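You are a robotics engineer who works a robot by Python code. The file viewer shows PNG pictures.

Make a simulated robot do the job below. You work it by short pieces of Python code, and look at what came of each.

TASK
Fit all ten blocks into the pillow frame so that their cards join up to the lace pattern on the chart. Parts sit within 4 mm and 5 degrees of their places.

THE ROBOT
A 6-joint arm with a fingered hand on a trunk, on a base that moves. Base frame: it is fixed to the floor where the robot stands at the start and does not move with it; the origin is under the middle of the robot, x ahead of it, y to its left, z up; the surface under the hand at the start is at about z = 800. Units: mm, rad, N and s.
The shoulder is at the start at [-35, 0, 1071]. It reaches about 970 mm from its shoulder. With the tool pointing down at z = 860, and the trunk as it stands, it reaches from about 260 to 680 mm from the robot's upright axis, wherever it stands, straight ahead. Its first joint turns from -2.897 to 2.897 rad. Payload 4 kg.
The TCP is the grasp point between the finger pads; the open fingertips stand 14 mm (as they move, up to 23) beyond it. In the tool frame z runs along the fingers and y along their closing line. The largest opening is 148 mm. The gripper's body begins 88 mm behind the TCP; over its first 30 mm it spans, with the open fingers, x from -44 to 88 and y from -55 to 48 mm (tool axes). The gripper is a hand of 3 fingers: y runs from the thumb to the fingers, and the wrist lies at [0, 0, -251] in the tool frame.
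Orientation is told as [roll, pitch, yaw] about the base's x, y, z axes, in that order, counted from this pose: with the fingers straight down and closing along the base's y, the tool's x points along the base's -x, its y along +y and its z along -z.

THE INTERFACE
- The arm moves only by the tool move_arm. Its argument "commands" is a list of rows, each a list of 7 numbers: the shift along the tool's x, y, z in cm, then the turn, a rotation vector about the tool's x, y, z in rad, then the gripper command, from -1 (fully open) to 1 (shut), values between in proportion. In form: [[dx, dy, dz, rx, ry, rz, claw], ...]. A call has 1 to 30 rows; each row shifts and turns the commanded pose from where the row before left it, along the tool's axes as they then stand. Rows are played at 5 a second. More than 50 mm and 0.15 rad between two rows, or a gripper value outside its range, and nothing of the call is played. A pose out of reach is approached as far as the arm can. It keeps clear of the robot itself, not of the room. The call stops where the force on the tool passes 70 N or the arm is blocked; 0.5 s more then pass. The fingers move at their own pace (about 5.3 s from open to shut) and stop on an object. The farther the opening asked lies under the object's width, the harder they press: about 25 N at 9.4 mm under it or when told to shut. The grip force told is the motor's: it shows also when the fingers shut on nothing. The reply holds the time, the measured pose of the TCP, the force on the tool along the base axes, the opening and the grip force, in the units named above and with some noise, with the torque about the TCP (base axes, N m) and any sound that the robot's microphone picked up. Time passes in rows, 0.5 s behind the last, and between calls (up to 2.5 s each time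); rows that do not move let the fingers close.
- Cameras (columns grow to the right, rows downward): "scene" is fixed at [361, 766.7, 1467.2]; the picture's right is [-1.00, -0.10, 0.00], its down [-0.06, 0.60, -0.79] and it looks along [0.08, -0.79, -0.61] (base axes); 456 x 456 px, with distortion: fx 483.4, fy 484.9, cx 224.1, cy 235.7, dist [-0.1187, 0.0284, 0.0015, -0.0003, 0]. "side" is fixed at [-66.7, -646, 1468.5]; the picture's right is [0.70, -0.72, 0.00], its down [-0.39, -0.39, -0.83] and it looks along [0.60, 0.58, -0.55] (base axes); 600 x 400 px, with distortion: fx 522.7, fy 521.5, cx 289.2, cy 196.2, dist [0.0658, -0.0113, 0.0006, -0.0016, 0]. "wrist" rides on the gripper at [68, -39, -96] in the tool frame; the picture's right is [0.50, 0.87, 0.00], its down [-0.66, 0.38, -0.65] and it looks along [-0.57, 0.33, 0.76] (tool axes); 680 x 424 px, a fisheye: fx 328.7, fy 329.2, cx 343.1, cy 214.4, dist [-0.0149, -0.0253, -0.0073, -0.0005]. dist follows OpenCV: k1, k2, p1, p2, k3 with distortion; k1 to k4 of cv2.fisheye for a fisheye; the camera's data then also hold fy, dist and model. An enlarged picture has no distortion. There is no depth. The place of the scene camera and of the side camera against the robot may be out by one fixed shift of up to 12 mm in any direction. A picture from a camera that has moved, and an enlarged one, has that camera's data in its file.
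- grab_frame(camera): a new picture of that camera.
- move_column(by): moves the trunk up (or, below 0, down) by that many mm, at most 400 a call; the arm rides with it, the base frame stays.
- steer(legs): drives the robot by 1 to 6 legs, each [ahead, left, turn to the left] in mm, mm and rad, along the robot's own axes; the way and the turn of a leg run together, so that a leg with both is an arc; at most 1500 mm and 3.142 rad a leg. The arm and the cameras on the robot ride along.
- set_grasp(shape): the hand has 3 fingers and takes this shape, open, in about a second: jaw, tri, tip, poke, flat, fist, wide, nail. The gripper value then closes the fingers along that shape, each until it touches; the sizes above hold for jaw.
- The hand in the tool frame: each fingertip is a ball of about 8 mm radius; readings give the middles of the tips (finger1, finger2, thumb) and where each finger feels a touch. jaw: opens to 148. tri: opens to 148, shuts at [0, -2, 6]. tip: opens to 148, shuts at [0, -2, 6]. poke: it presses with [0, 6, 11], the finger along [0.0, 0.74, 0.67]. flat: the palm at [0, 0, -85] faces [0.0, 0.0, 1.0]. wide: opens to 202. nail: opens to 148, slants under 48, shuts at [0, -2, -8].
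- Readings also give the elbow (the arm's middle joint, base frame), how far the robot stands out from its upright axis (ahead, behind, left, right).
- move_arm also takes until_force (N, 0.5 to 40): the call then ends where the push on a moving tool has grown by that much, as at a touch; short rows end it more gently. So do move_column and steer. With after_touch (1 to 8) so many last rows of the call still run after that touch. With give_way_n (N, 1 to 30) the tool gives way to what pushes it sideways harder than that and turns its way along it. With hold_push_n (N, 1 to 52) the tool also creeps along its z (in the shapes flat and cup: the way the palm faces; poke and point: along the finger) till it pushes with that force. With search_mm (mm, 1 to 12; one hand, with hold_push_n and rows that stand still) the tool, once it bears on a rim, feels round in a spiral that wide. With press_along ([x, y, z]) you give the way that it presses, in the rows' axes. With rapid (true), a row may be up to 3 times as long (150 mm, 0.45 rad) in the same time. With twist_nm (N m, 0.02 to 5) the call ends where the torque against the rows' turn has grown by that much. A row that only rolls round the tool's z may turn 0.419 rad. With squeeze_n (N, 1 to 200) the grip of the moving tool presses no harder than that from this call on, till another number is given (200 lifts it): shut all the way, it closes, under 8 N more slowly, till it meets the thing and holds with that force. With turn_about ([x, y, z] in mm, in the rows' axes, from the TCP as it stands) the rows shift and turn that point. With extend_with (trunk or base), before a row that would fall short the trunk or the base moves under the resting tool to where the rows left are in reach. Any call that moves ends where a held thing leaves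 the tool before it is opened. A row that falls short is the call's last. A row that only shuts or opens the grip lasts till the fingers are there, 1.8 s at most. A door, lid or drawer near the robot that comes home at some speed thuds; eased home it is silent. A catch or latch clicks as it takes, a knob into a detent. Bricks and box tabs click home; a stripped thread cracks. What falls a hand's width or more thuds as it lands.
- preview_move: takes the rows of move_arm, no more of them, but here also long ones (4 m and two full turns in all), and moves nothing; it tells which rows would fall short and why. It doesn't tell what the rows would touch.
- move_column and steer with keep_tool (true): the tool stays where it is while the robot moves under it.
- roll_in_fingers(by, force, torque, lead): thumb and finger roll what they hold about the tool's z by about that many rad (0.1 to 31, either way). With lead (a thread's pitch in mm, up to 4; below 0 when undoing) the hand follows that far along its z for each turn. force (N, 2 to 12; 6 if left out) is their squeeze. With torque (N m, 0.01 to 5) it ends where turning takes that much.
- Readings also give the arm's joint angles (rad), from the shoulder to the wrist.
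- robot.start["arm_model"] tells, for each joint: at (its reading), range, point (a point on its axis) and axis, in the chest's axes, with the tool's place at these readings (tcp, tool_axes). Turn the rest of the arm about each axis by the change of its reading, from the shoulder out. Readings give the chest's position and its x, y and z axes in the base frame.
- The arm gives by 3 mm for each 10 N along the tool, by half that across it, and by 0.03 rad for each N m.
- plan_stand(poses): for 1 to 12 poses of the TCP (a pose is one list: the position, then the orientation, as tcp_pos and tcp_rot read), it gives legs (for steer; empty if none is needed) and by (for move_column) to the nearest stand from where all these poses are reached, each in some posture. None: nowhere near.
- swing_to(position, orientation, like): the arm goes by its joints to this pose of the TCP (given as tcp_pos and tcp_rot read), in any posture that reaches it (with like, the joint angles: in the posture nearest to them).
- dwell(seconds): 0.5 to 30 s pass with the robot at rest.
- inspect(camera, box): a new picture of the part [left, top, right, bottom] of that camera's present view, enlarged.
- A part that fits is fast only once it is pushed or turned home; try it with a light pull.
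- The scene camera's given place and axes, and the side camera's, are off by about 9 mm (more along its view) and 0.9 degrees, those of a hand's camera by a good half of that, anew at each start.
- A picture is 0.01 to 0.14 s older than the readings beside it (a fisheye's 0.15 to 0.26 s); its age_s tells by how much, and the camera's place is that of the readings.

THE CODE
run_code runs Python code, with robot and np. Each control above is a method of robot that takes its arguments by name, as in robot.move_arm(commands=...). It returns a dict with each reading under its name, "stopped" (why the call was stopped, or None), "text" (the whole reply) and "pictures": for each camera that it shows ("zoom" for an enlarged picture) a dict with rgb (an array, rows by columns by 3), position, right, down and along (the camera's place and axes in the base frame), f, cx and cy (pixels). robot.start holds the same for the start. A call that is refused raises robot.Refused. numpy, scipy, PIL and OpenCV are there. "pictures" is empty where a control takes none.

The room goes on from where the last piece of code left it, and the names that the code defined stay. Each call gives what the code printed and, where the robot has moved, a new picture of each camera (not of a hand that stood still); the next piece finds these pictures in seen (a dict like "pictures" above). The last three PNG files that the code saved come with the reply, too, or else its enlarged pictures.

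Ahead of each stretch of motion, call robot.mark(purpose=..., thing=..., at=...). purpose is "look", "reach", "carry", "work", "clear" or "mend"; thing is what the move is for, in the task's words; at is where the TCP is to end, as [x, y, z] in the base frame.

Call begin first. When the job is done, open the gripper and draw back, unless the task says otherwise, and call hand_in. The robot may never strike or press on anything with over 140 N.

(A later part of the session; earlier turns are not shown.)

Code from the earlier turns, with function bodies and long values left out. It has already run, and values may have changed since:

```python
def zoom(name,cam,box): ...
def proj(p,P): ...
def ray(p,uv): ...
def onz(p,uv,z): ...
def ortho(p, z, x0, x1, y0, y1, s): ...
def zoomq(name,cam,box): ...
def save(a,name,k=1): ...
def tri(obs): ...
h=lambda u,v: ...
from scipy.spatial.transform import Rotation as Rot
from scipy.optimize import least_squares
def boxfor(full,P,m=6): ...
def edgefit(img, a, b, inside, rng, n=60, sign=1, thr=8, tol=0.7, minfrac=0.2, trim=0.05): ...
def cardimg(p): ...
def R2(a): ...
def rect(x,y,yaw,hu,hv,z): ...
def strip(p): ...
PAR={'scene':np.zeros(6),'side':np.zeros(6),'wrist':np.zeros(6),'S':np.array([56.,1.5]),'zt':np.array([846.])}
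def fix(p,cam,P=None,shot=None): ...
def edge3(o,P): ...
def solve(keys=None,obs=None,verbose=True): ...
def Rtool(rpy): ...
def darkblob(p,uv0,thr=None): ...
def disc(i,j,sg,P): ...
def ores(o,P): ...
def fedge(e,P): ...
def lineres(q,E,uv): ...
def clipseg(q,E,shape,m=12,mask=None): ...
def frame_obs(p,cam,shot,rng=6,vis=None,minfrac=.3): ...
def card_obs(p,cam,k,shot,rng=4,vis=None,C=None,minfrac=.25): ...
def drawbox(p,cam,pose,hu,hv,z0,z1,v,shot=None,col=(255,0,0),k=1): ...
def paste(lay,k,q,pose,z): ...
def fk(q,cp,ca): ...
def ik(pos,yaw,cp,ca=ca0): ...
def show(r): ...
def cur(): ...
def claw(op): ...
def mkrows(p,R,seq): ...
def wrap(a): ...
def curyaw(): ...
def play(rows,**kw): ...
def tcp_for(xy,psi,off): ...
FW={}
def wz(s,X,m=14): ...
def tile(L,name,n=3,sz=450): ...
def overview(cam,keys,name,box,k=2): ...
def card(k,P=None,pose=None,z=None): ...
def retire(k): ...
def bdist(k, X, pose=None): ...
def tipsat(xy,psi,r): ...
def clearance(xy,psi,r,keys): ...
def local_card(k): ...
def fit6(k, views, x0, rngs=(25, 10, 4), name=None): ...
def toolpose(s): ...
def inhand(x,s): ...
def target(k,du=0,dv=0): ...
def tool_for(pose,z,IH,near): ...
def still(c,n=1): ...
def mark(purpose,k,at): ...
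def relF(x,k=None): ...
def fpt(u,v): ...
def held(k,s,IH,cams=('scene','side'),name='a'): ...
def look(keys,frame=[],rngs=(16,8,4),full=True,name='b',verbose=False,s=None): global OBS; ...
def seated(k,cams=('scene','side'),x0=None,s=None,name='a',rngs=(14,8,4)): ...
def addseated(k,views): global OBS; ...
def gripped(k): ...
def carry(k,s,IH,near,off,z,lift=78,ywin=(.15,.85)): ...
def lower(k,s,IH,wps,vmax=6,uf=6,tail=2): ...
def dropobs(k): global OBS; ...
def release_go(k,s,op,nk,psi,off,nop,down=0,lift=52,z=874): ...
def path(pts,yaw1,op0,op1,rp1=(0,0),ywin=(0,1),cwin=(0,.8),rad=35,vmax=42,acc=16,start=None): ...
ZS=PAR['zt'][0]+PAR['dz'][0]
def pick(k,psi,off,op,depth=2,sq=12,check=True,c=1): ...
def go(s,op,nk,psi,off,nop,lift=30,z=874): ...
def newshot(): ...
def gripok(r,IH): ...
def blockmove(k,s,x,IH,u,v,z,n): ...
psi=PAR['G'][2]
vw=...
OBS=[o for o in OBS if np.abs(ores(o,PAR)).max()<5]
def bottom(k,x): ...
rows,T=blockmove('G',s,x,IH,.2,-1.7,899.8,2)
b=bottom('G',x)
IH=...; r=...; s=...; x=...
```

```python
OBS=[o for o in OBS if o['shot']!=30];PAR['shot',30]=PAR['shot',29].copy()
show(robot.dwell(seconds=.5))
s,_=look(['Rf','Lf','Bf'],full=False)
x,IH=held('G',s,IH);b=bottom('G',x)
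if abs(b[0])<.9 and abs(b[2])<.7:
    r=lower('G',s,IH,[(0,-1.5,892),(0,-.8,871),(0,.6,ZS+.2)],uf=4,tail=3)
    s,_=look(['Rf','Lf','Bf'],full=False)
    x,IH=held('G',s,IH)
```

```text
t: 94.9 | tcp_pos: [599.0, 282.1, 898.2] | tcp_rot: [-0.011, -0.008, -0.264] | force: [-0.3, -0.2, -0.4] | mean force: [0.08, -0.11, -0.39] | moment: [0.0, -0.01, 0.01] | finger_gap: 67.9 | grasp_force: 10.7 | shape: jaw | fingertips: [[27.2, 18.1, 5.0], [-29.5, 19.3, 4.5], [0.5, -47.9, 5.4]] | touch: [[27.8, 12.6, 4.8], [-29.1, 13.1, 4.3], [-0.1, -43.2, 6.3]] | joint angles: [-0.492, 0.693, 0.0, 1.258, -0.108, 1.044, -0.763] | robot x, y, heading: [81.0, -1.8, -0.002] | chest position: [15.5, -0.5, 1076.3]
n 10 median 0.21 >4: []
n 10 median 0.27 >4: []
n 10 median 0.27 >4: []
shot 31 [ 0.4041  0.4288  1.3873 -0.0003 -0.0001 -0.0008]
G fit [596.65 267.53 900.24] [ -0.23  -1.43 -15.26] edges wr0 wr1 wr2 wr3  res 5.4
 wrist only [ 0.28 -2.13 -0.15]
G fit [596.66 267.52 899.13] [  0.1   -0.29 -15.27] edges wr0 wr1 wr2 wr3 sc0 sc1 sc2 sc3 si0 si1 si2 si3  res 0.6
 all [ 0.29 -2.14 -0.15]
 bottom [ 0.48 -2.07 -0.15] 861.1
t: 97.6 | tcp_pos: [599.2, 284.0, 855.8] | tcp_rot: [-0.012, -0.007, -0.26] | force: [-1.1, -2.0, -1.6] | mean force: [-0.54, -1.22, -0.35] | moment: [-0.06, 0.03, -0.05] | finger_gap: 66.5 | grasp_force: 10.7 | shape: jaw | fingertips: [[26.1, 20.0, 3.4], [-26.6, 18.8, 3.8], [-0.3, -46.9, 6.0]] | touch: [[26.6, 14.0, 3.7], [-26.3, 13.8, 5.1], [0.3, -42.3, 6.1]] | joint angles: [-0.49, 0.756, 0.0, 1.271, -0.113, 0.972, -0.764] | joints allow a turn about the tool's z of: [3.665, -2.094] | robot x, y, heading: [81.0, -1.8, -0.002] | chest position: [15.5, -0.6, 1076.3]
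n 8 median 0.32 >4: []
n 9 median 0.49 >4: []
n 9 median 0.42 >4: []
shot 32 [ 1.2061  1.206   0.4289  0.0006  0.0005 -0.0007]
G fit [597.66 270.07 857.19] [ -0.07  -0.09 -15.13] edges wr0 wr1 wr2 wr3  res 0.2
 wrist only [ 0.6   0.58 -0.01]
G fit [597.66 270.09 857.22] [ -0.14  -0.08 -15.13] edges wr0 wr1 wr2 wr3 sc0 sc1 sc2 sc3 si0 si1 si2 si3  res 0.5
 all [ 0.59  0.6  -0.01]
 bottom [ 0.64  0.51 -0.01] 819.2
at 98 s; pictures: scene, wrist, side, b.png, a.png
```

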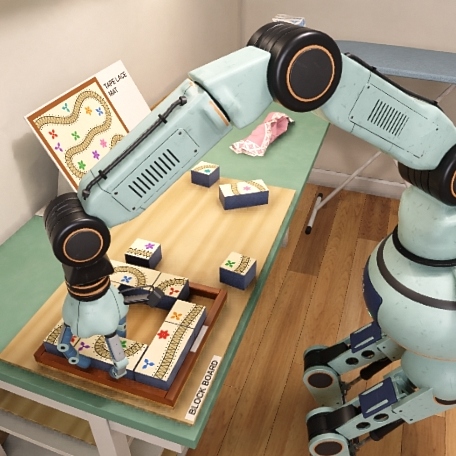

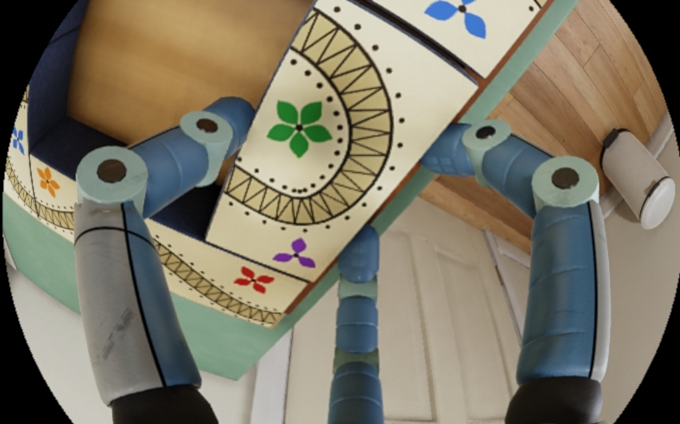

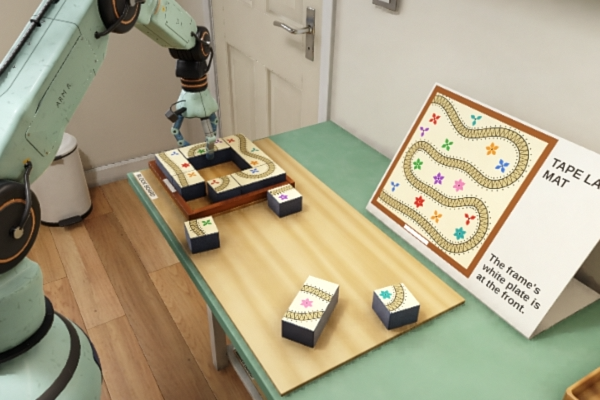

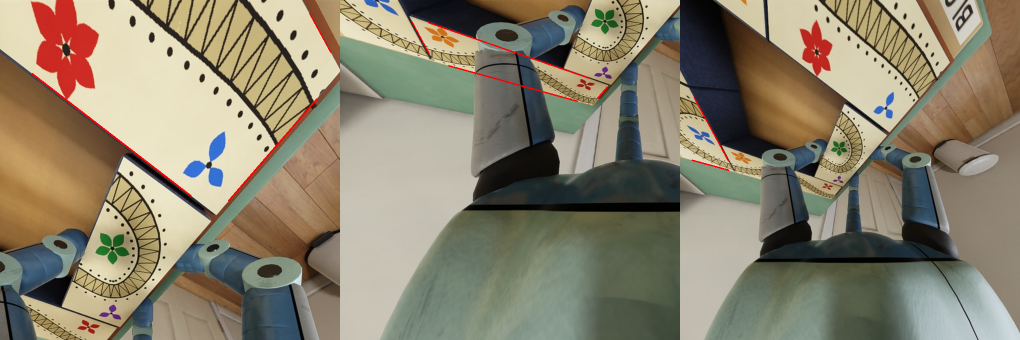

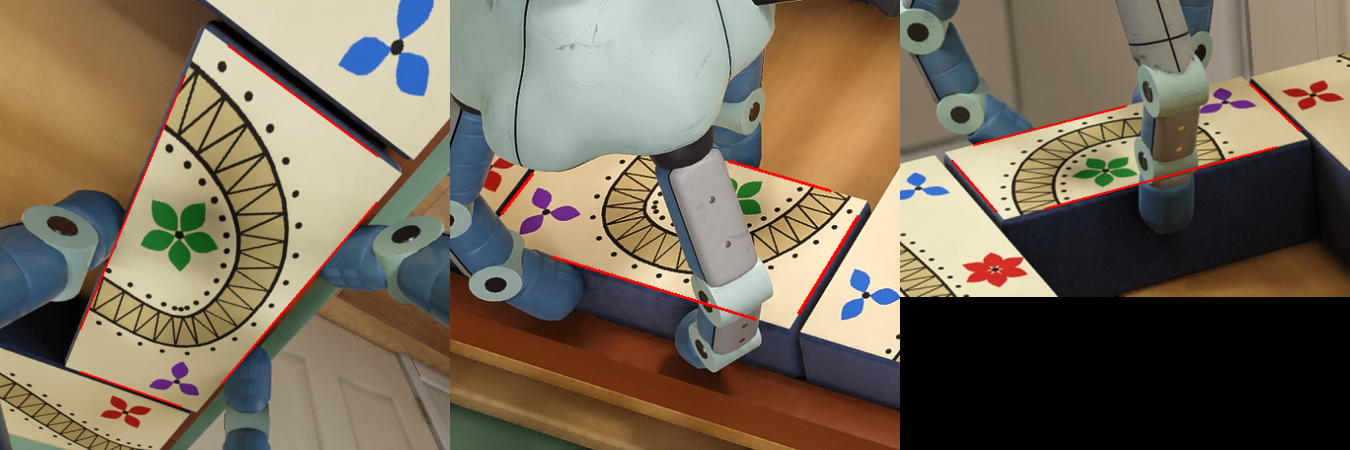

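```python
OBS=[o for o in OBS if np.abs(ores(o,PAR)).max()<5]
psi=PAR['t'][2]-np.pi/2;clearance(PAR['t'][:2],psi,47.5,'tP')
r=release_go('G',s,90,'t',psi,(0,0),79)
x,vw=seated('G');addseated('G',vw)
s,_=look('tp')
```

```text
tip gaps to t [ 5.4  5.4 11.7]
t: 98.9 | tcp_pos: [599.5, 284.6, 856.5] | tcp_rot: [-0.01, -0.008, -0.258] | force: [-0.1, 0.2, 0.3] | mean force: [-0.34, -0.49, -0.31] | moment: [0.02, 0.01, -0.02] | finger_gap: 90.1 | grasp_force: 0.1 | shape: jaw | fingertips: [[44.8, 26.5, 6.7], [-45.1, 26.5, 5.8], [-0.8, -53.3, 5.9]] | joint angles: [-0.49, 0.754, 0.0, 1.269, -0.113, 0.972, -0.766] | joints allow a turn about the tool's z of: [3.665, -2.094] | robot x, y, heading: [81.0, -1.8, -0.002] | chest position: [15.5, -0.5, 1076.3]
20 [ 506.7 -347.5  874. ] -0.435
t: 103.5 | tcp_pos: [505.0, -346.7, 876.1] | tcp_rot: [-0.003, 0.008, -0.436] | force: [0.1, -0.5, -0.4] | mean force: [-0.24, 0.03, -0.23] | moment: [-0.01, 0.02, 0.03] | finger_gap: 79.4 | grasp_force: 0.0 | shape: jaw | fingertips: [[40.9, 23.8, 6.0], [-40.8, 24.3, 5.5], [0.1, -47.7, 5.6]] | joint angles: [0.663, 0.625, 0.0, 1.494, 0.126, 0.899, -1.871] | joints allow a turn about the tool's z of: [4.887, -1.047] | robot x, y, heading: [81.0, -1.8, -0.002] | chest position: [15.4, -0.5, 1076.3]
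G fit [597.72 270.09 857.09] [  0.02  -0.01 -15.12] edges sc0 sc1 sc2 sc3 si0 si1 si2 si3  res 0.3
  in frame G [ 0.65  0.61 -0.  ] z 857.09
n 7 median 0.52 >4: [('wrist', 'p', 1, 33, 19.0)]
n 8 median 0.52 >4: [('wrist', 'p', 1, 33, 14.5)]
n 8 median 0.58 >4: []
n 446 median 0.3 >4: []
shot 33 [-1.0057  0.6732 -0.6287  0.0016  0.0009 -0.001 ]
at 104 s; pictures: scene, wrist, side, a.png, b.png
```

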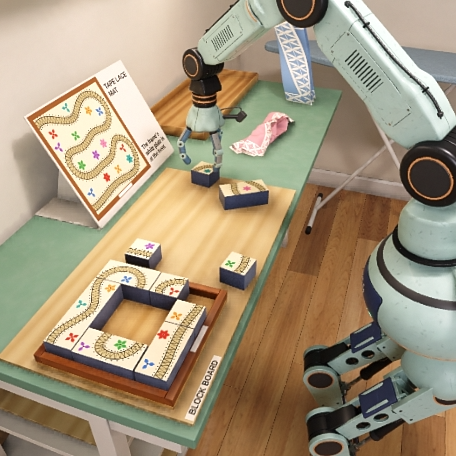

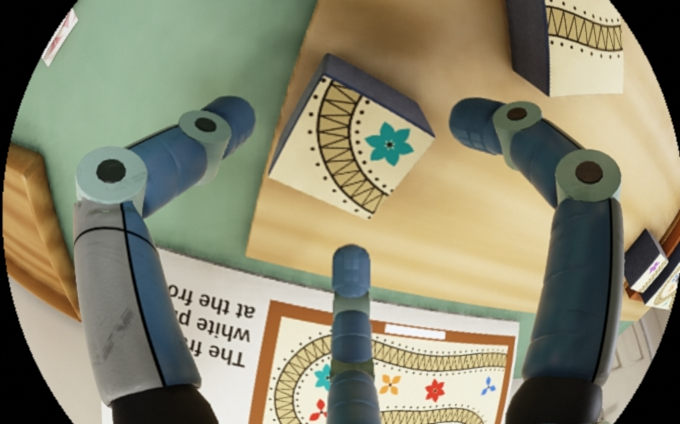

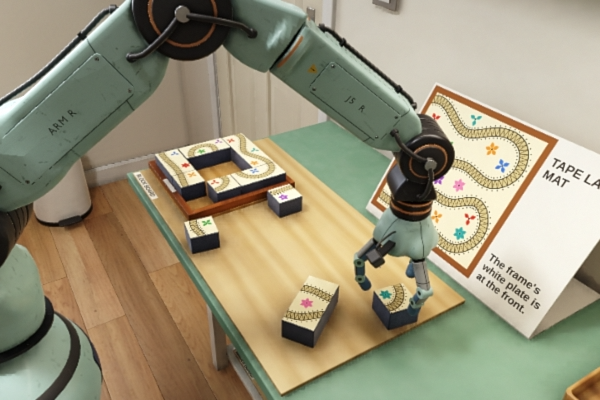

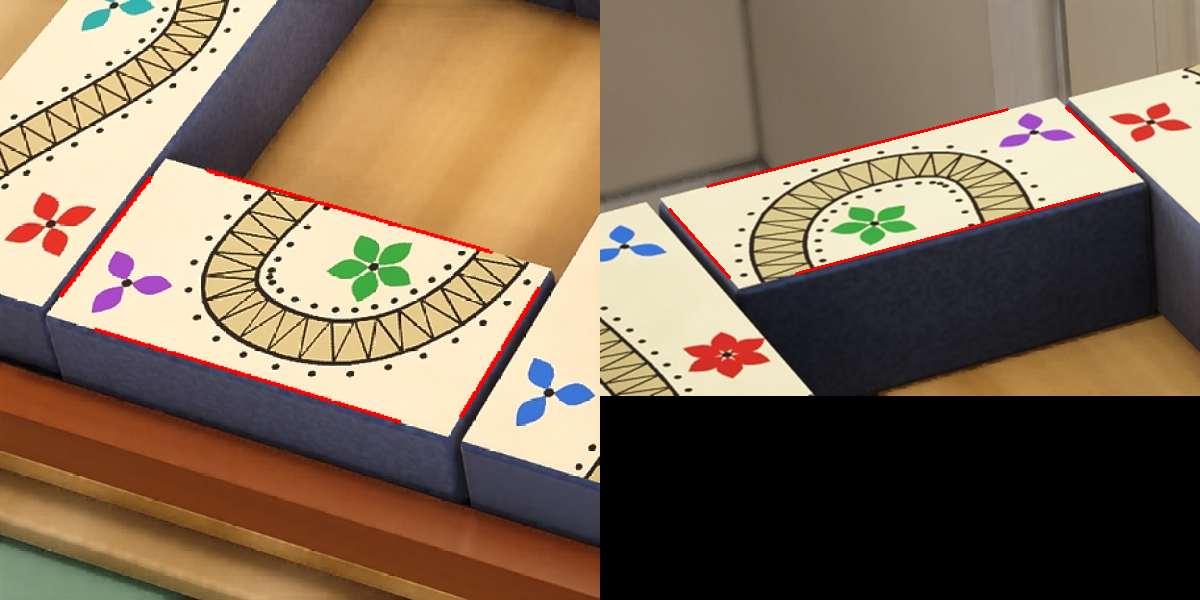

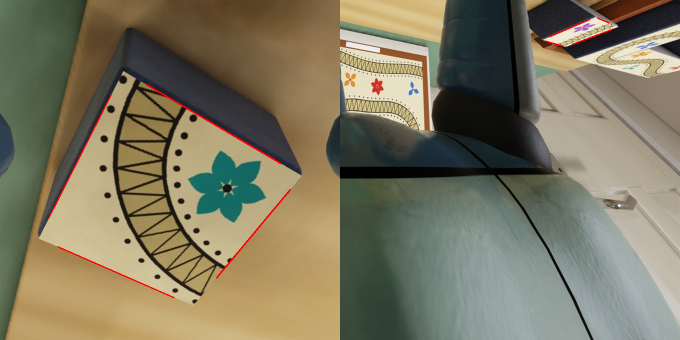

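```python
def carry(k,s,IH,near,off,z,lift=78,ywin=(.15,.85)):
    T,yw,rp=tool_for(target(k,*off),z,IH,near);print(T.round(1),round(yw,3),rp.round(3))
    mark('carry',k,tool_for(target(k),ZS+15,IH,near)[0]);p0=toolpose(s)[0]
    rows=path([p0+[0,0,lift],[T[0],T[1],p0[2]+lift],T],yw,0,0,rp,ywin=ywin,rad=25,start=toolpose(s));print(len(rows))
    r=play(rows+still(1,min(3,30-len(rows))));return r
r=pick('t',PAR['t'][2]-np.pi/2,(0,0),79,depth=.5,sq=8)
s,IH=gripped('t');assert gripok(r,IH)
r=carry('t',s,IH,-1.83,(-9,-9),887,lift=72)
s,_=look(['g','p','Bf','rf'],full=False)
x,IH=held('t',s,IH);print(IH)
```

```text
edges seen 4 to [ 506.8 -347.5  848.5]
t: 105.0 | tcp_pos: [507.5, -348.7, 848.2] | tcp_rot: [-0.005, -0.007, -0.435] | force: [0.6, -0.4, 0.1] | moment: [0.02, 0.01, 0.0] | finger_gap: 79.4 | grasp_force: 0.1 | shape: jaw | fingertips: [[40.9, 23.8, 6.0], [-40.8, 24.3, 5.5], [0.1, -47.7, 5.6]] | joint angles: [0.656, 0.668, 0.0, 1.503, 0.136, 0.833, -1.876] | joints allow a turn about the tool's z of: [4.887, -1.047] | robot x, y, heading: [81.0, -1.8, -0.002] | chest position: [15.5, -0.5, 1076.3]
t: 106.6 | tcp_pos: [507.4, -348.7, 848.2] | tcp_rot: [-0.005, -0.009, -0.435] | force: [0.3, 0.9, 0.7] | mean force: [0.04, 0.06, -0.21] | moment: [0.02, -0.03, 0.03] | finger_gap: 56.5 | grasp_force: 7.8 | shape: jaw | fingertips: [[34.4, 18.9, 5.7], [-33.3, 18.2, 6.0], [-0.6, -32.7, 5.4]] | touch: [[28.5, 19.3, 5.8], [-27.3, 18.2, 6.4], [0.9, -27.3, 6.0]] | joint angles: [0.656, 0.667, 0.0, 1.503, 0.136, 0.831, -1.876] | joints allow a turn about the tool's z of: [4.887, -1.047] | robot x, y, heading: [81.0, -1.8, -0.002] | chest position: [15.5, -0.5, 1076.3]
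was [ 506.81 -347.52  849.03] 65.13
t fit [ 506.61 -348.49  848.61] [ 0.   -0.19 64.69] edges wr0 wr1 wr2 wr3  res 0.2
[ 0.3  -0.46 -1.08]
[459.9 121.  885.9] -1.828 [-0.006 -0.007]
16
t: 110.9 | tcp_pos: [462.9, 121.7, 888.6] | tcp_rot: [-0.006, -0.005, -1.828] | force: [0.1, 0.8, 0.3] | mean force: [0.22, 0.4, -0.62] | moment: [0.04, 0.01, -0.04] | finger_gap: 54.1 | grasp_force: 8.1 | shape: jaw | fingertips: [[32.6, 18.0, 4.5], [-34.1, 14.7, 4.7], [0.5, -29.8, 4.2]] | touch: [[28.2, 17.7, 5.1], [-27.7, 15.6, 5.6], [0.3, -23.5, 5.9]] | joint angles: [-0.297, 0.288, 0.0, 2.039, -0.084, 0.66, 0.616] | joints allow a turn about the tool's z of: [2.269, -3.491] | robot x, y, heading: [81.0, -1.8, -0.002] | chest position: [15.5, -0.5, 1076.3]
n 11 median 0.38 >4: []
n 11 median 0.5 >4: []
n 11 median 0.39 >4: []
shot 35 [ 0.568   0.3744  0.4348  0.0009 -0.0006 -0.0012]
t fit [461.45 122.77 889.6 ] [  0.23   2.82 -15.66] edges wr1 wr2 wr3  res 0.2
 wrist only [-7.53 -7.21 -0.56]
t fit [461.46 122.66 889.35] [ -0.03   2.89 -15.67] edges wr1 wr2 wr3 sc1 sc3 si1 si3  res 0.8
 all [-7.5  -7.31 -0.56]
 bottom [-9.41 -7.31 -0.56] 851.4
(array([ 0.23117441, -2.50860073, -1.31887816]), array([[-0.01644748,  0.99985221, -0.00500467],
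       [ 0.99875313,  0.01666495,  0.04705814],
       [ 0.04713458, -0.00422444, -0.99887961]]))
at 111 s; pictures: scene, wrist, side, b.png, a.png
```

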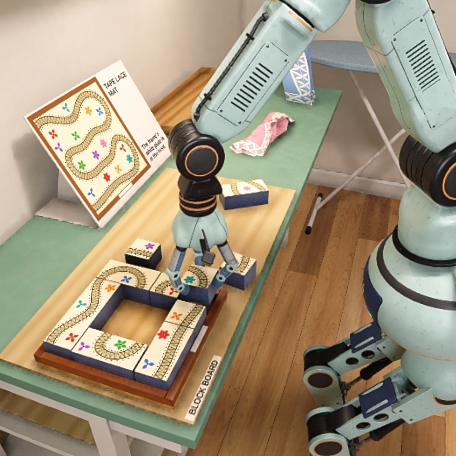

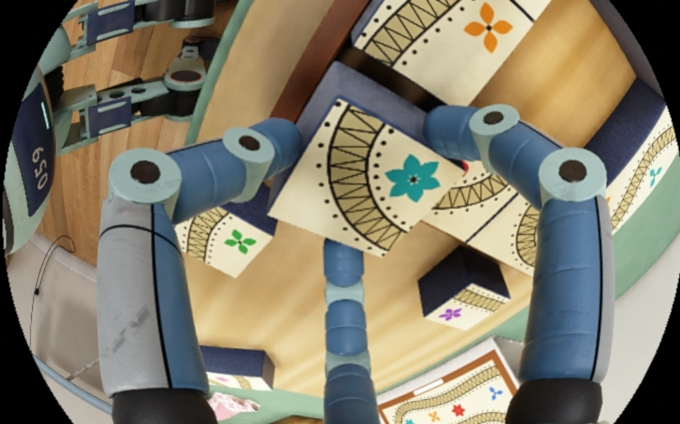

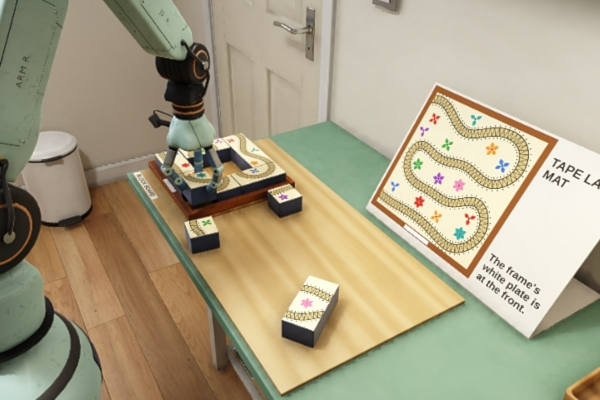

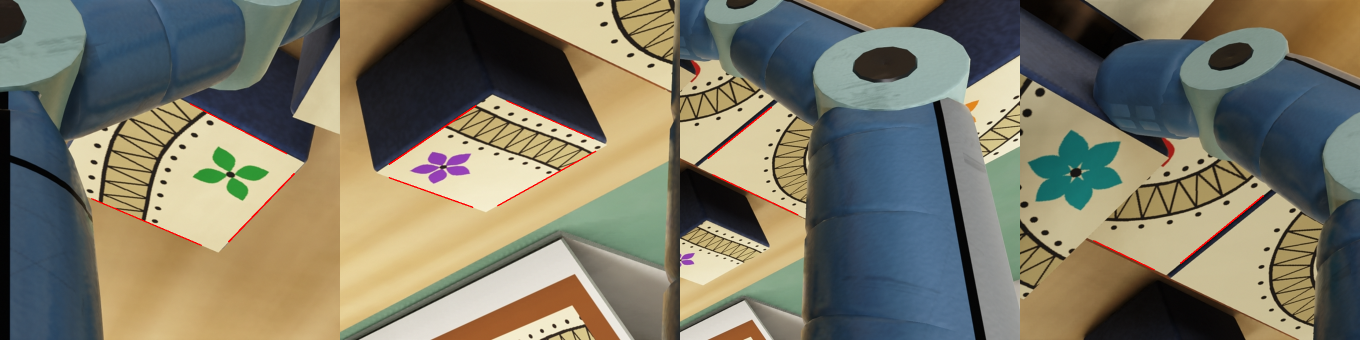

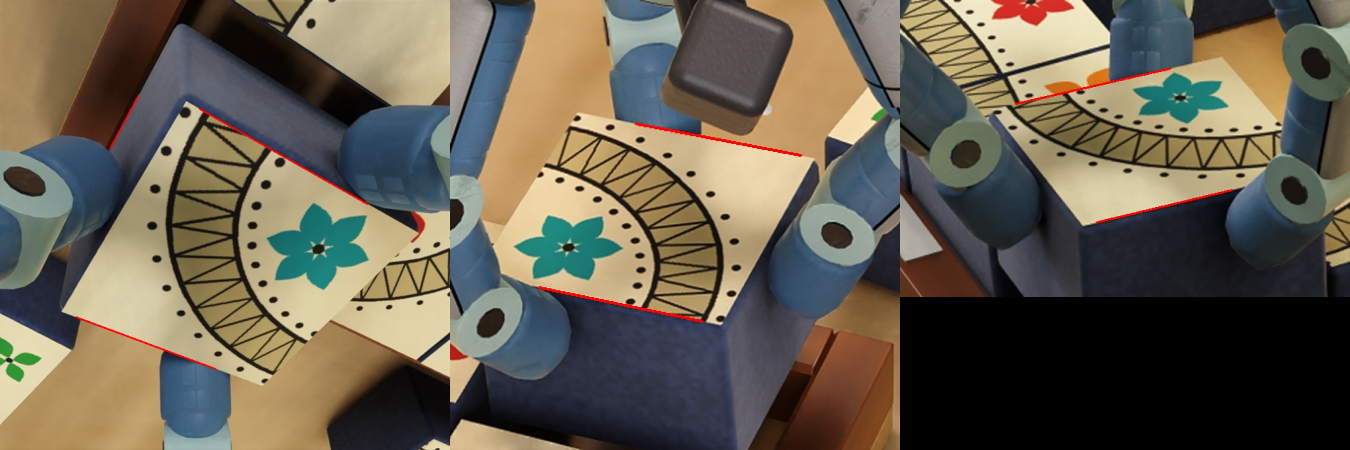

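```python
OBS=[o for o in OBS if o['shot']!=35]
def pnp(k,s,uvs,IH):
    q=fix(FW[s],'wrist',None,s);T,R=toolpose(s);x0=np.r_[T+R@IH[0],Rot.from_matrix(R@IH[1]).as_euler('xyz')]
    W=lambda x:local_card(k)@Rot.from_euler('xyz',x[3:]).as_matrix().T+x[:3]
    uvs=np.array(uvs,float);u0=proj(q,W(x0));uvs=uvs[[np.linalg.norm(uvs-u,axis=1).argmin() for u in u0]]
    x=least_squares(lambda x:(proj(q,W(x))-uvs).ravel(),x0).x;print(x[:3].round(1),np.degrees(x[3:]).round(1));return inhand(x,s)
IH=pnp('t',s,[(337,97),(467,169),(378,261),(268,216)],IH)
x,IH=held('t',s,IH);print(IH)
for k in 'or':
    old=PAR[k+'f'].copy();x_,vw=seated(k,name=None,x0=np.r_[old[:2],ZS,0,0,old[2]],rngs=(6,4));print(PAR[k+'f']-old);PAR[k+'f']=old
overview('scene',['g','p','P','of','rf','Bf','Rf','Gf','Lf'],'b',[30,160,280,410])
```

```text
[467.9 120.9 889.2] [ -2.2   2.5 -15.9]
t fit [468.36 120.63 888.88] [ -0.13   2.89 -15.71] edges wr0 wr1 wr2 wr3  res 0.3
 wrist only [-0.31 -7.48 -0.61]
t fit [468.28 120.78 889.03] [ -0.08   2.92 -15.62] edges wr0 wr1 wr2 wr3 sc0 sc1 sc2 sc3 si0 si1 si2 si3  res 2.1
 all [-0.42 -7.35 -0.52]
 bottom [-2.36 -7.39 -0.52] 851.1
(array([ 0.14939535,  4.57070238, -1.02036094]), array([[-0.01565694,  0.99986946, -0.00398928],
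       [ 0.99873767,  0.01582942,  0.0476708 ],
       [ 0.04772772, -0.00323786, -0.99885513]]))
o fit [485.44 183.68 857.03] [  0.05   0.   -15.15] edges sc0 sc1 sc2 sc3 si3  res 0.3
  in frame o [-0.24  1.23 -0.05] z 857.03
[ 0.03412562  0.00441855 -0.00001952]
r fit [525.52 112.75 857.03] [  0.11  -0.01 -14.92] edges sc0 sc3 si0 si1  res 0.4
  in frame r [ 0.32 -0.19  0.19] z 857.03
[0.01579671 0.04420885 0.0006849 ]
at 111 s; pictures: a.png, b.png
```

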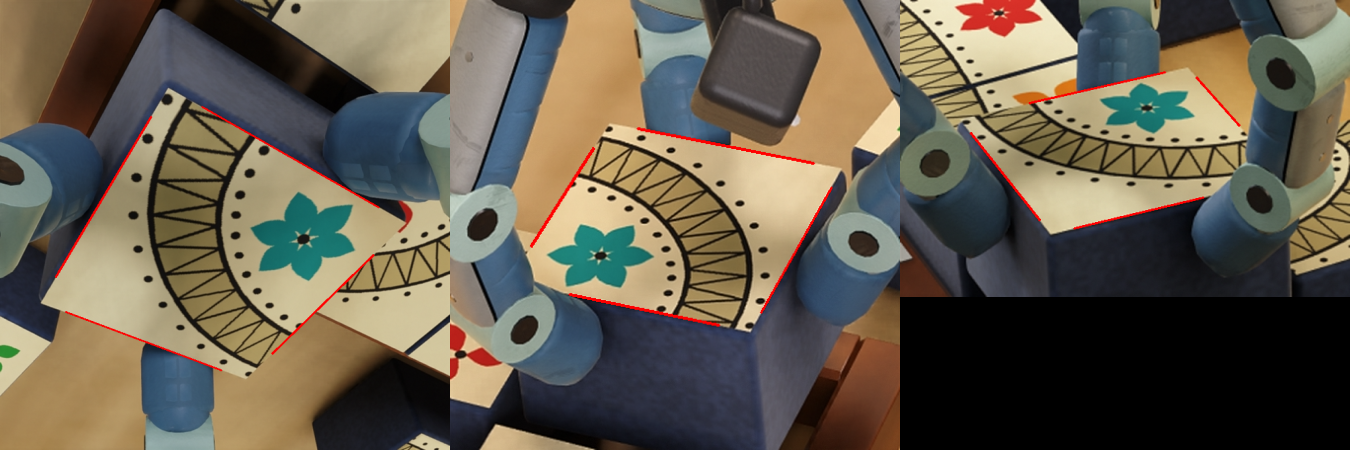

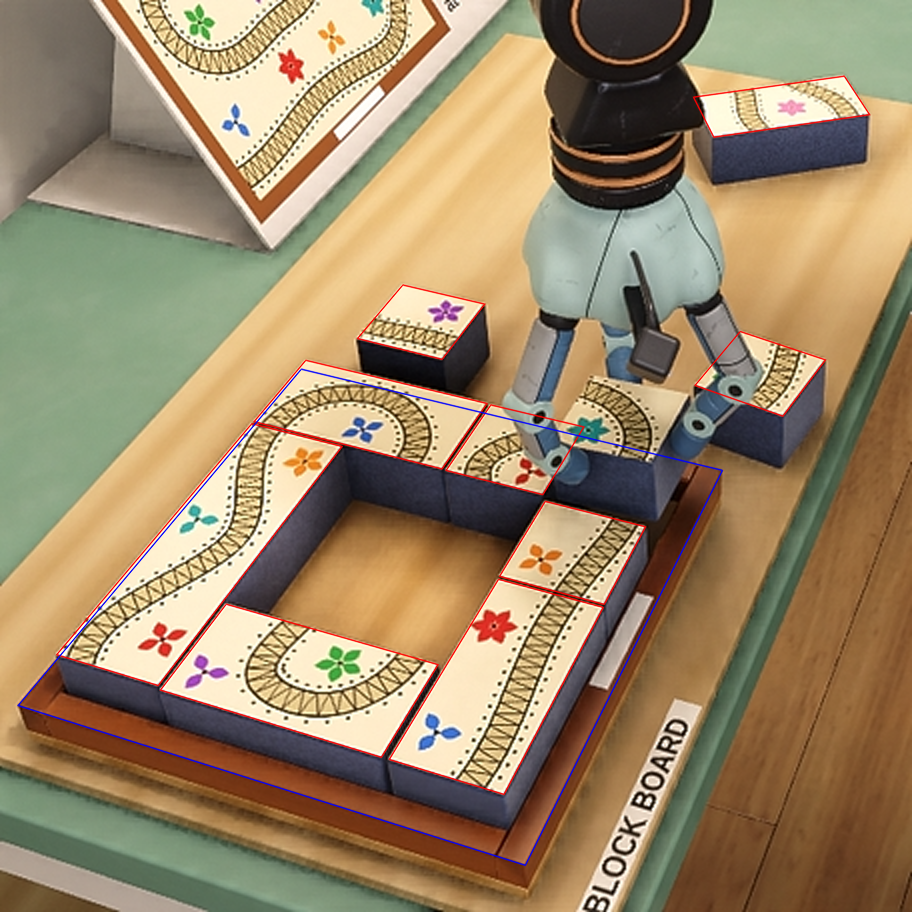

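```python
r=lower('t',s,IH,[(-.5,-2,883),(.3,.7,878),(.3,.7,871.5)],vmax=4,uf=3,tail=3)
if r['stopped']: show(robot.dwell(seconds=.5))
s,_=look(['g','p'],full=False)
x,IH=held('t',s,IH);print(IH[0])
```

```text
t: 113.4 | tcp_pos: [465.9, 131.3, 870.6] | tcp_rot: [0.044, -0.001, -1.825] | force: [-0.7, 0.3, 1.5] | mean force: [0.16, -0.12, 0.87] | moment: [0.03, -0.02, 0.02] | finger_gap: 56.2 | grasp_force: 8.3 | shape: jaw | fingertips: [[33.7, 18.1, 4.9], [-32.8, 16.7, 5.5], [0.3, -29.4, 3.7]] | touch: [[28.7, 18.8, 6.8], [-28.3, 16.7, 6.1], [0.0, -21.8, 3.8]] | joint angles: [-0.323, 0.314, 0.0, 2.068, -0.147, 0.565, 0.693] | joints allow a turn about the tool's z of: [2.269, -3.665] | robot x, y, heading: [81.0, -1.8, -0.002] | chest position: [15.5, -0.5, 1076.3]
n 7 median 0.1 >4: []
n 7 median 0.14 >4: []
n 7 median 0.13 >4: []
shot 36 [ 0.3695  0.2925 -0.3262 -0.0003  0.0003  0.0006]
t fit [471.79 128.42 871.35] [  0.19   0.01 -13.94] edges wr0 wr1 wr2 wr3  res 0.2
 wrist only [0.98 0.94 1.17]
t fit [471.75 128.47 871.43] [  0.3    0.08 -13.94] edges wr0 wr1 wr2 wr3 sc0 sc1 sc2 sc3 si0 si1 si2 si3  res 1.0
 all [0.92 0.97 1.17]
 bottom [0.87 1.17 1.17] 833.4
[ 0.31456075  5.27706606 -0.83132151]
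at 113 s; pictures: scene, wrist, side, b.png, a.png
```

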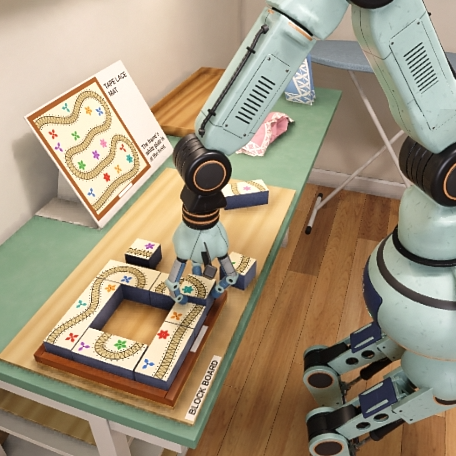

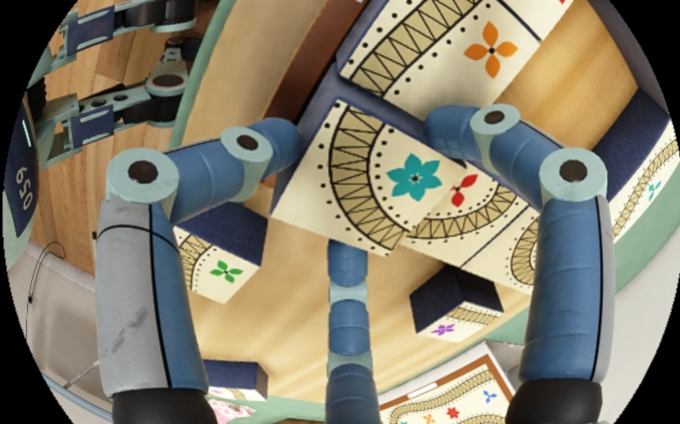

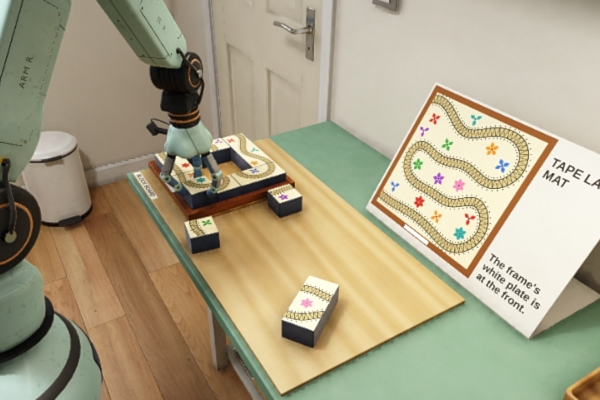

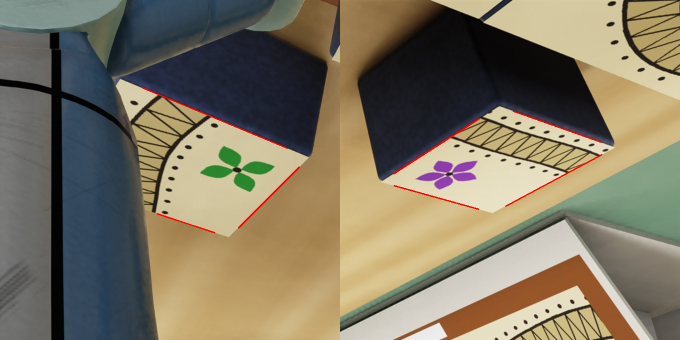

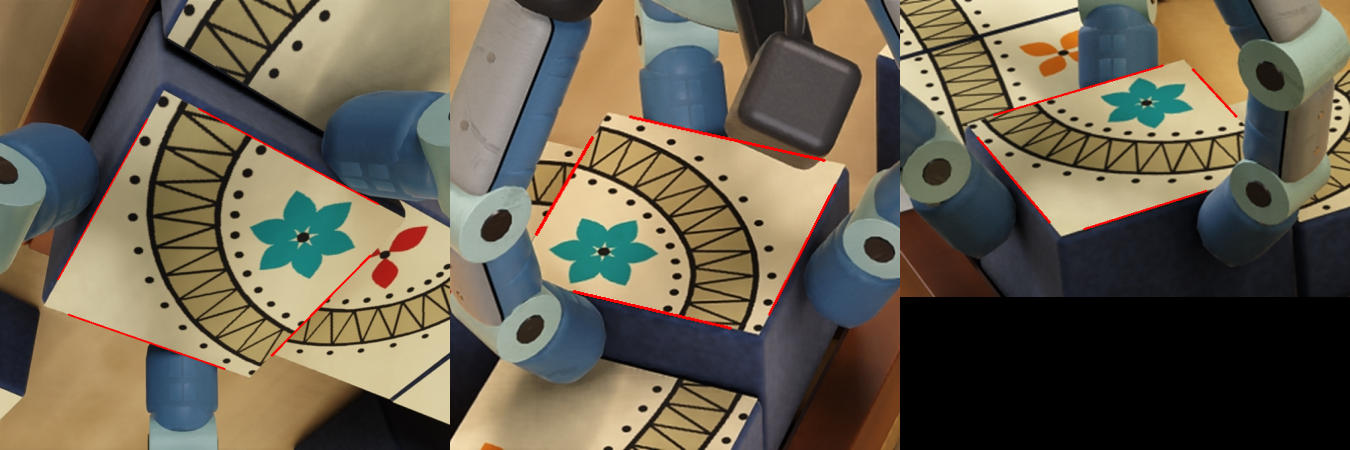

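```python
OBS=[o for o in OBS if np.abs(ores(o,PAR)).max()<5]
mark('clear','t',toolpose(s)[0]+[0,0,25])
r=play([[0,0,-.1,0,0,0,claw(76)]]+still(claw(76),3))
s,_=look(['g','p'],full=False)
x,vw=seated('t',cams=('wrist','scene','side'),s=s,rngs=(12,7,4))
```

```text
t: 114.9 | tcp_pos: [465.7, 128.4, 872.4] | tcp_rot: [0.044, -0.001, -1.824] | force: [0.2, 0.0, 0.5] | mean force: [-0.16, -0.11, -0.29] | moment: [-0.03, 0.0, -0.04] | finger_gap: 76.5 | grasp_force: 0.1 | shape: jaw | fingertips: [[39.6, 23.1, 6.1], [-41.0, 22.7, 6.2], [-0.1, -46.7, 5.9]] | joint angles: [-0.321, 0.312, 0.0, 2.068, -0.147, 0.569, 0.689] | joints allow a turn about the tool's z of: [2.269, -3.665] | robot x, y, heading: [81.0, -1.8, -0.002] | chest position: [15.5, -0.5, 1076.3]
n 8 median 0.18 >4: []
n 8 median 0.15 >4: []
n 8 median 0.14 >4: []
shot 37 [ 0.7039  0.3637  0.136  -0.0014  0.     -0.001 ]
t fit [472.36 128.34 856.96] [  0.06  -0.06 -14.5 ] edges wr0 wr1 wr2 wr3 sc0 sc1 sc2 sc3 si0 si1 si2 si3  res 1.0
  in frame t [1.55 1.01 0.61] z 856.96
at 115 s; pictures: scene, wrist, side, b.png, a.png
```

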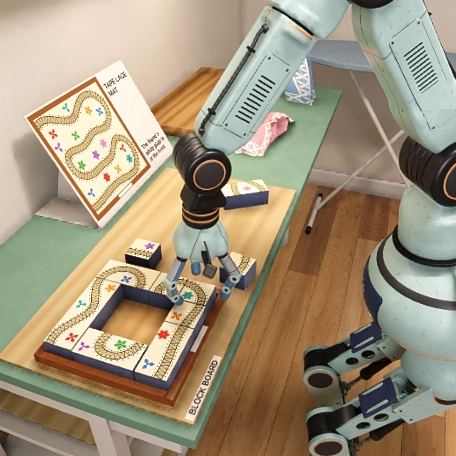

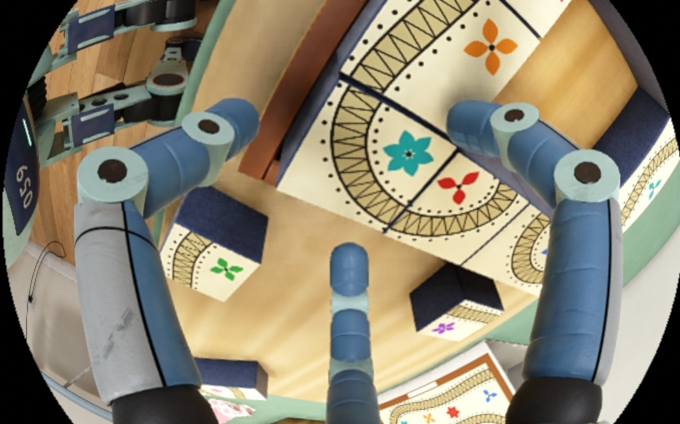

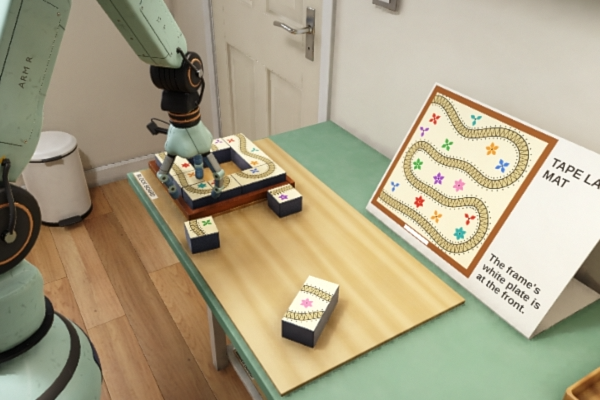

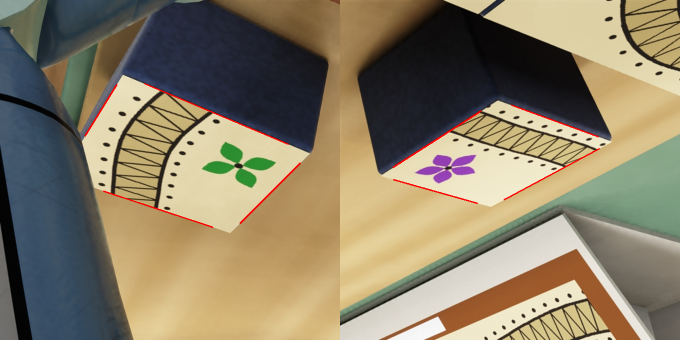

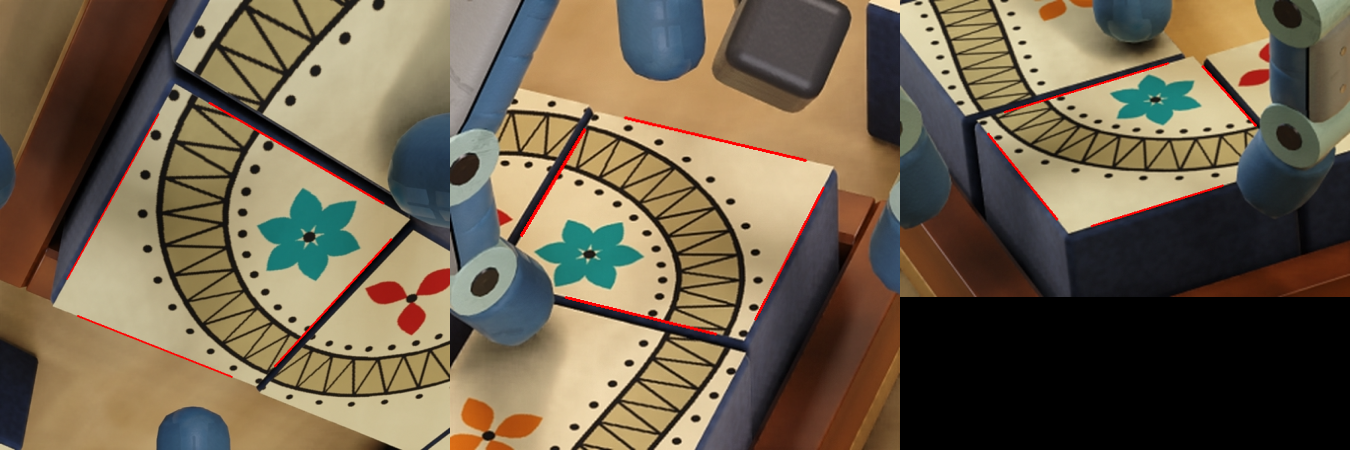

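```python
psi=PAR['P'][2]-np.pi
r=go(s,76,'P',psi,(0,-13),94)
def remeasure(keys):
    for k in keys:
        old=PAR[k+'f'].copy();x,vw=seated(k,name=None,x0=np.r_[old[:2],ZS,0,0,old[2]],rngs=(8,4));dropobs(k+'f');addseated(k,vw)
remeasure('LBrtoRG')
s,_=look('P')
```

```text
13 [ 406.2 -266.4  874. ] -2.806
t: 118.1 | tcp_pos: [407.8, -266.2, 874.5] | tcp_rot: [0.001, 0.0, -2.805] | force: [0.0, 0.3, 0.5] | mean force: [-0.04, 0.2, -0.23] | moment: [0.01, -0.04, 0.02] | finger_gap: 92.9 | grasp_force: 0.0 | shape: jaw | fingertips: [[47.9, 27.1, 5.6], [-47.1, 26.9, 6.7], [-0.2, -54.4, 5.6]] | joint angles: [0.654, 0.365, 0.0, 2.002, 0.169, 0.642, 0.45] | joints allow a turn about the tool's z of: [2.443, -3.491] | robot x, y, heading: [81.0, -1.8, -0.002] | chest position: [15.5, -0.5, 1076.3]
L fit [664.34 191.5  856.99] [  0.02  -0.04 -15.08] edges sc0 sc1 sc2 sc3 si0 si1 si2 si3  res 0.5
  in frame L [ 0.6  -1.21  0.03] z 856.99
B fit [607.66  90.16 857.02] [  0.07  -0.03 -15.07] edges sc0 sc1 sc2 sc3 si0 si1 si2 si3  res 1.1
  in frame B [ 0.59 -0.59  0.03] z 857.02
r fit [526.35 112.47 857.  ] [  0.06  -0.   -14.98] edges sc0 sc1 sc2 sc3 si0 si1 si2 si3  res 0.7
  in frame r [ 1.2  -0.24  0.13] z 857.0
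t fit [472.37 128.42 857.03] [ -0.02  -0.02 -14.51] edges sc0 sc1 sc2 sc3 si0 si1 si2 si3  res 0.5
  in frame t [1.54 1.09 0.6 ] z 857.03
o fit [485.39 183.7  857.04] [  0.01   0.01 -15.15] edges sc0 sc1 sc2 sc3 si0 si1 si2 si3  res 0.4
  in frame o [-0.29  1.24 -0.05] z 857.04
R fit [507.13 265.15 857.03] [ -0.02  -0.06 -15.12] edges sc0 sc1 sc2 sc3 si0 si1 si2 si3  res 0.6
  in frame R [-0.53  0.63 -0.02] z 857.03
G fit [597.62 269.95 856.99] [  0.07  -0.05 -15.1 ] edges sc0 sc1 sc2 sc3 si0 si1 si2 si3  res 0.5
  in frame G [0.66 0.53 0.01] z 856.99
n 4 median 0.29 >4: []
n 4 median 0.27 >4: []
n 4 median 0.27 >4: []
n 425 median 0.3 >4: []
shot 38 [-1.0054  0.8276  0.8732  0.0001 -0.0002  0.0003]
at 118 s; pictures: scene, wrist, side, b.png
```

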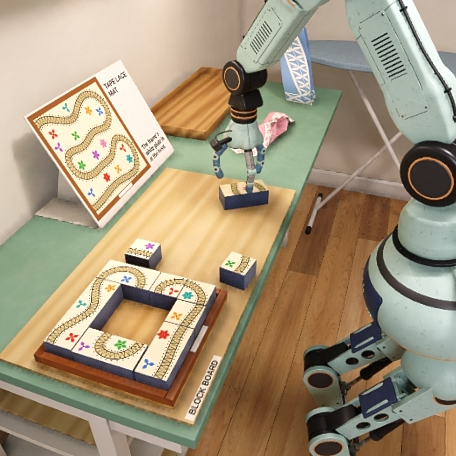

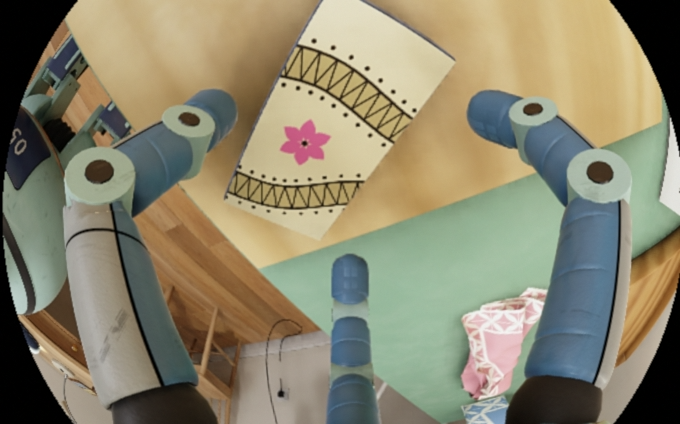

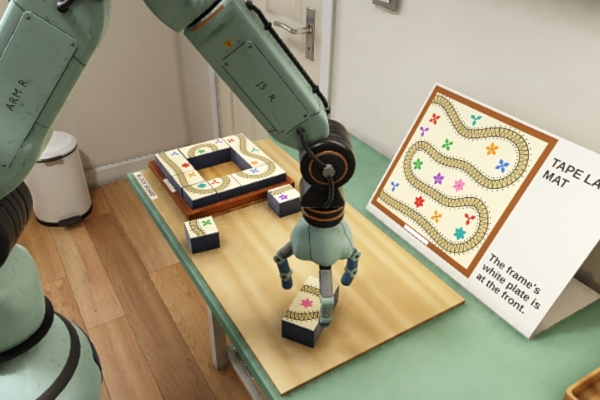

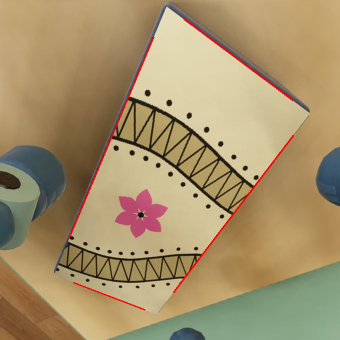

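```python
r=pick('P',PAR['P'][2]-np.pi,(0,-13),94,depth=2,sq=11)
s,IH=gripped('P');assert gripok(r,IH)
IH=(IH[0]+[0,-1,0],IH[1])
r=carry('P',s,IH,-3.4,(-1.5,4),905,lift=84)
s,_=look(['Rf','p','g','Bf','of','tf'],full=False)
x,IH=held('P',s,IH);print(IH)
```

```text
edges seen 4 to [ 406.2 -266.5  846.9]
t: 119.6 | tcp_pos: [405.6, -264.9, 848.0] | tcp_rot: [0.003, -0.002, -2.803] | force: [-0.2, -0.5, 0.2] | moment: [-0.02, 0.02, -0.02] | finger_gap: 92.9 | grasp_force: 0.1 | shape: jaw | fingertips: [[47.9, 27.1, 5.6], [-47.1, 26.9, 6.7], [-0.2, -54.4, 5.6]] | joint angles: [0.648, 0.417, 0.0, 2.019, 0.185, 0.574, 0.436] | joints allow a turn about the tool's z of: [2.443, -3.316] | robot x, y, heading: [81.0, -1.8, -0.002] | chest position: [15.6, -0.5, 1076.3]
t: 121.7 | tcp_pos: [405.6, -265.0, 848.2] | tcp_rot: [0.003, -0.002, -2.803] | force: [0.3, -0.3, -0.5] | mean force: [-0.02, -0.09, 0.08] | moment: [0.02, 0.03, 0.0] | finger_gap: 66.7 | grasp_force: 11.2 | shape: jaw | fingertips: [[27.5, 20.2, 4.1], [-27.7, 19.5, 4.7], [0.1, -46.2, 5.5]] | touch: [[28.2, 15.0, 3.8], [-27.7, 15.3, 5.1], [0.1, -41.0, 5.7]] | joint angles: [0.648, 0.417, 0.0, 2.019, 0.185, 0.576, 0.436] | joints allow a turn about the tool's z of: [2.443, -3.316] | robot x, y, heading: [81.0, -1.8, -0.002] | chest position: [15.5, -0.5, 1076.3]
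was [ 401.91 -254.2   848.92] 19.23
P fit [ 401.55 -252.67  849.97] [-0.13  0.14 19.27] edges wr0 wr1 wr3  res 0.0
[  1.63 -13.59  -2.27]
[561.7 151.  902.7] -3.402 [0.    0.002]
16
t: 125.7 | tcp_pos: [565.8, 150.9, 904.8] | tcp_rot: [-0.001, -0.002, 2.872] | force: [-0.5, -0.8, 0.1] | mean force: [0.28, 0.23, -0.52] | moment: [0.01, 0.02, -0.02] | finger_gap: 66.3 | grasp_force: 11.0 | shape: jaw | fingertips: [[26.4, 20.9, 3.6], [-27.4, 20.8, 3.4], [0.1, -46.2, 5.5]] | touch: [[27.1, 15.2, 4.7], [-27.1, 15.3, 5.0], [-0.1, -40.7, 5.8]] | joint angles: [-0.293, 0.473, 0.0, 1.637, -0.061, 0.871, 2.169] | joints allow a turn about the tool's z of: [0.698, -5.061] | robot x, y, heading: [81.0, -1.8, -0.002] | chest position: [15.5, -0.5, 1076.3]
n 20 median 0.74 >4: [('wrist', 'Rf', 1, 40, 24.2), ('wrist', 'Bf', 2, 40, 6.5), ('wrist', 'of', 2, 40, 17.3), ('wrist', 'of', 3, 40, 27.6), ('wrist', 'tf', 0, 40, 5.2)]
n 18 median 0.6 >4: [('wrist', 'Bf', 2, 40, 5.8), ('wrist', 'of', 2, 40, 14.8)]
n 17 median 0.55 >4: [('wrist', 'Bf', 2, 40, 4.9)]
shot 40 [-0.4825  0.5427  0.6728 -0.0011 -0.0005 -0.0005]
P fit [569.45 163.42 905.88] [ -0.74  -0.02 -15.57] edges wr0 wr1 wr2 wr3  res 0.1
 wrist only [ 1.16  3.43 -0.46]
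P fit [569.47 163.39 906.  ] [ -0.64  -0.08 -15.53] edges wr0 wr1 wr2 wr3 sc0 sc1 sc2 sc3 si1 si2  res 1.3
 all [ 1.19  3.41 -0.42]
 bottom [ 1.24  2.98 -0.42] 868.0
(array([  1.60076176, -13.74953362,  -2.18384711]), array([[ 0.99999286,  0.00248255, -0.00284886],
       [ 0.0024553 , -0.99995158, -0.0095299 ],
       [-0.00287238,  0.00952284, -0.99995053]]))
at 126 s; pictures: scene, wrist, side, b.png, a.png
```

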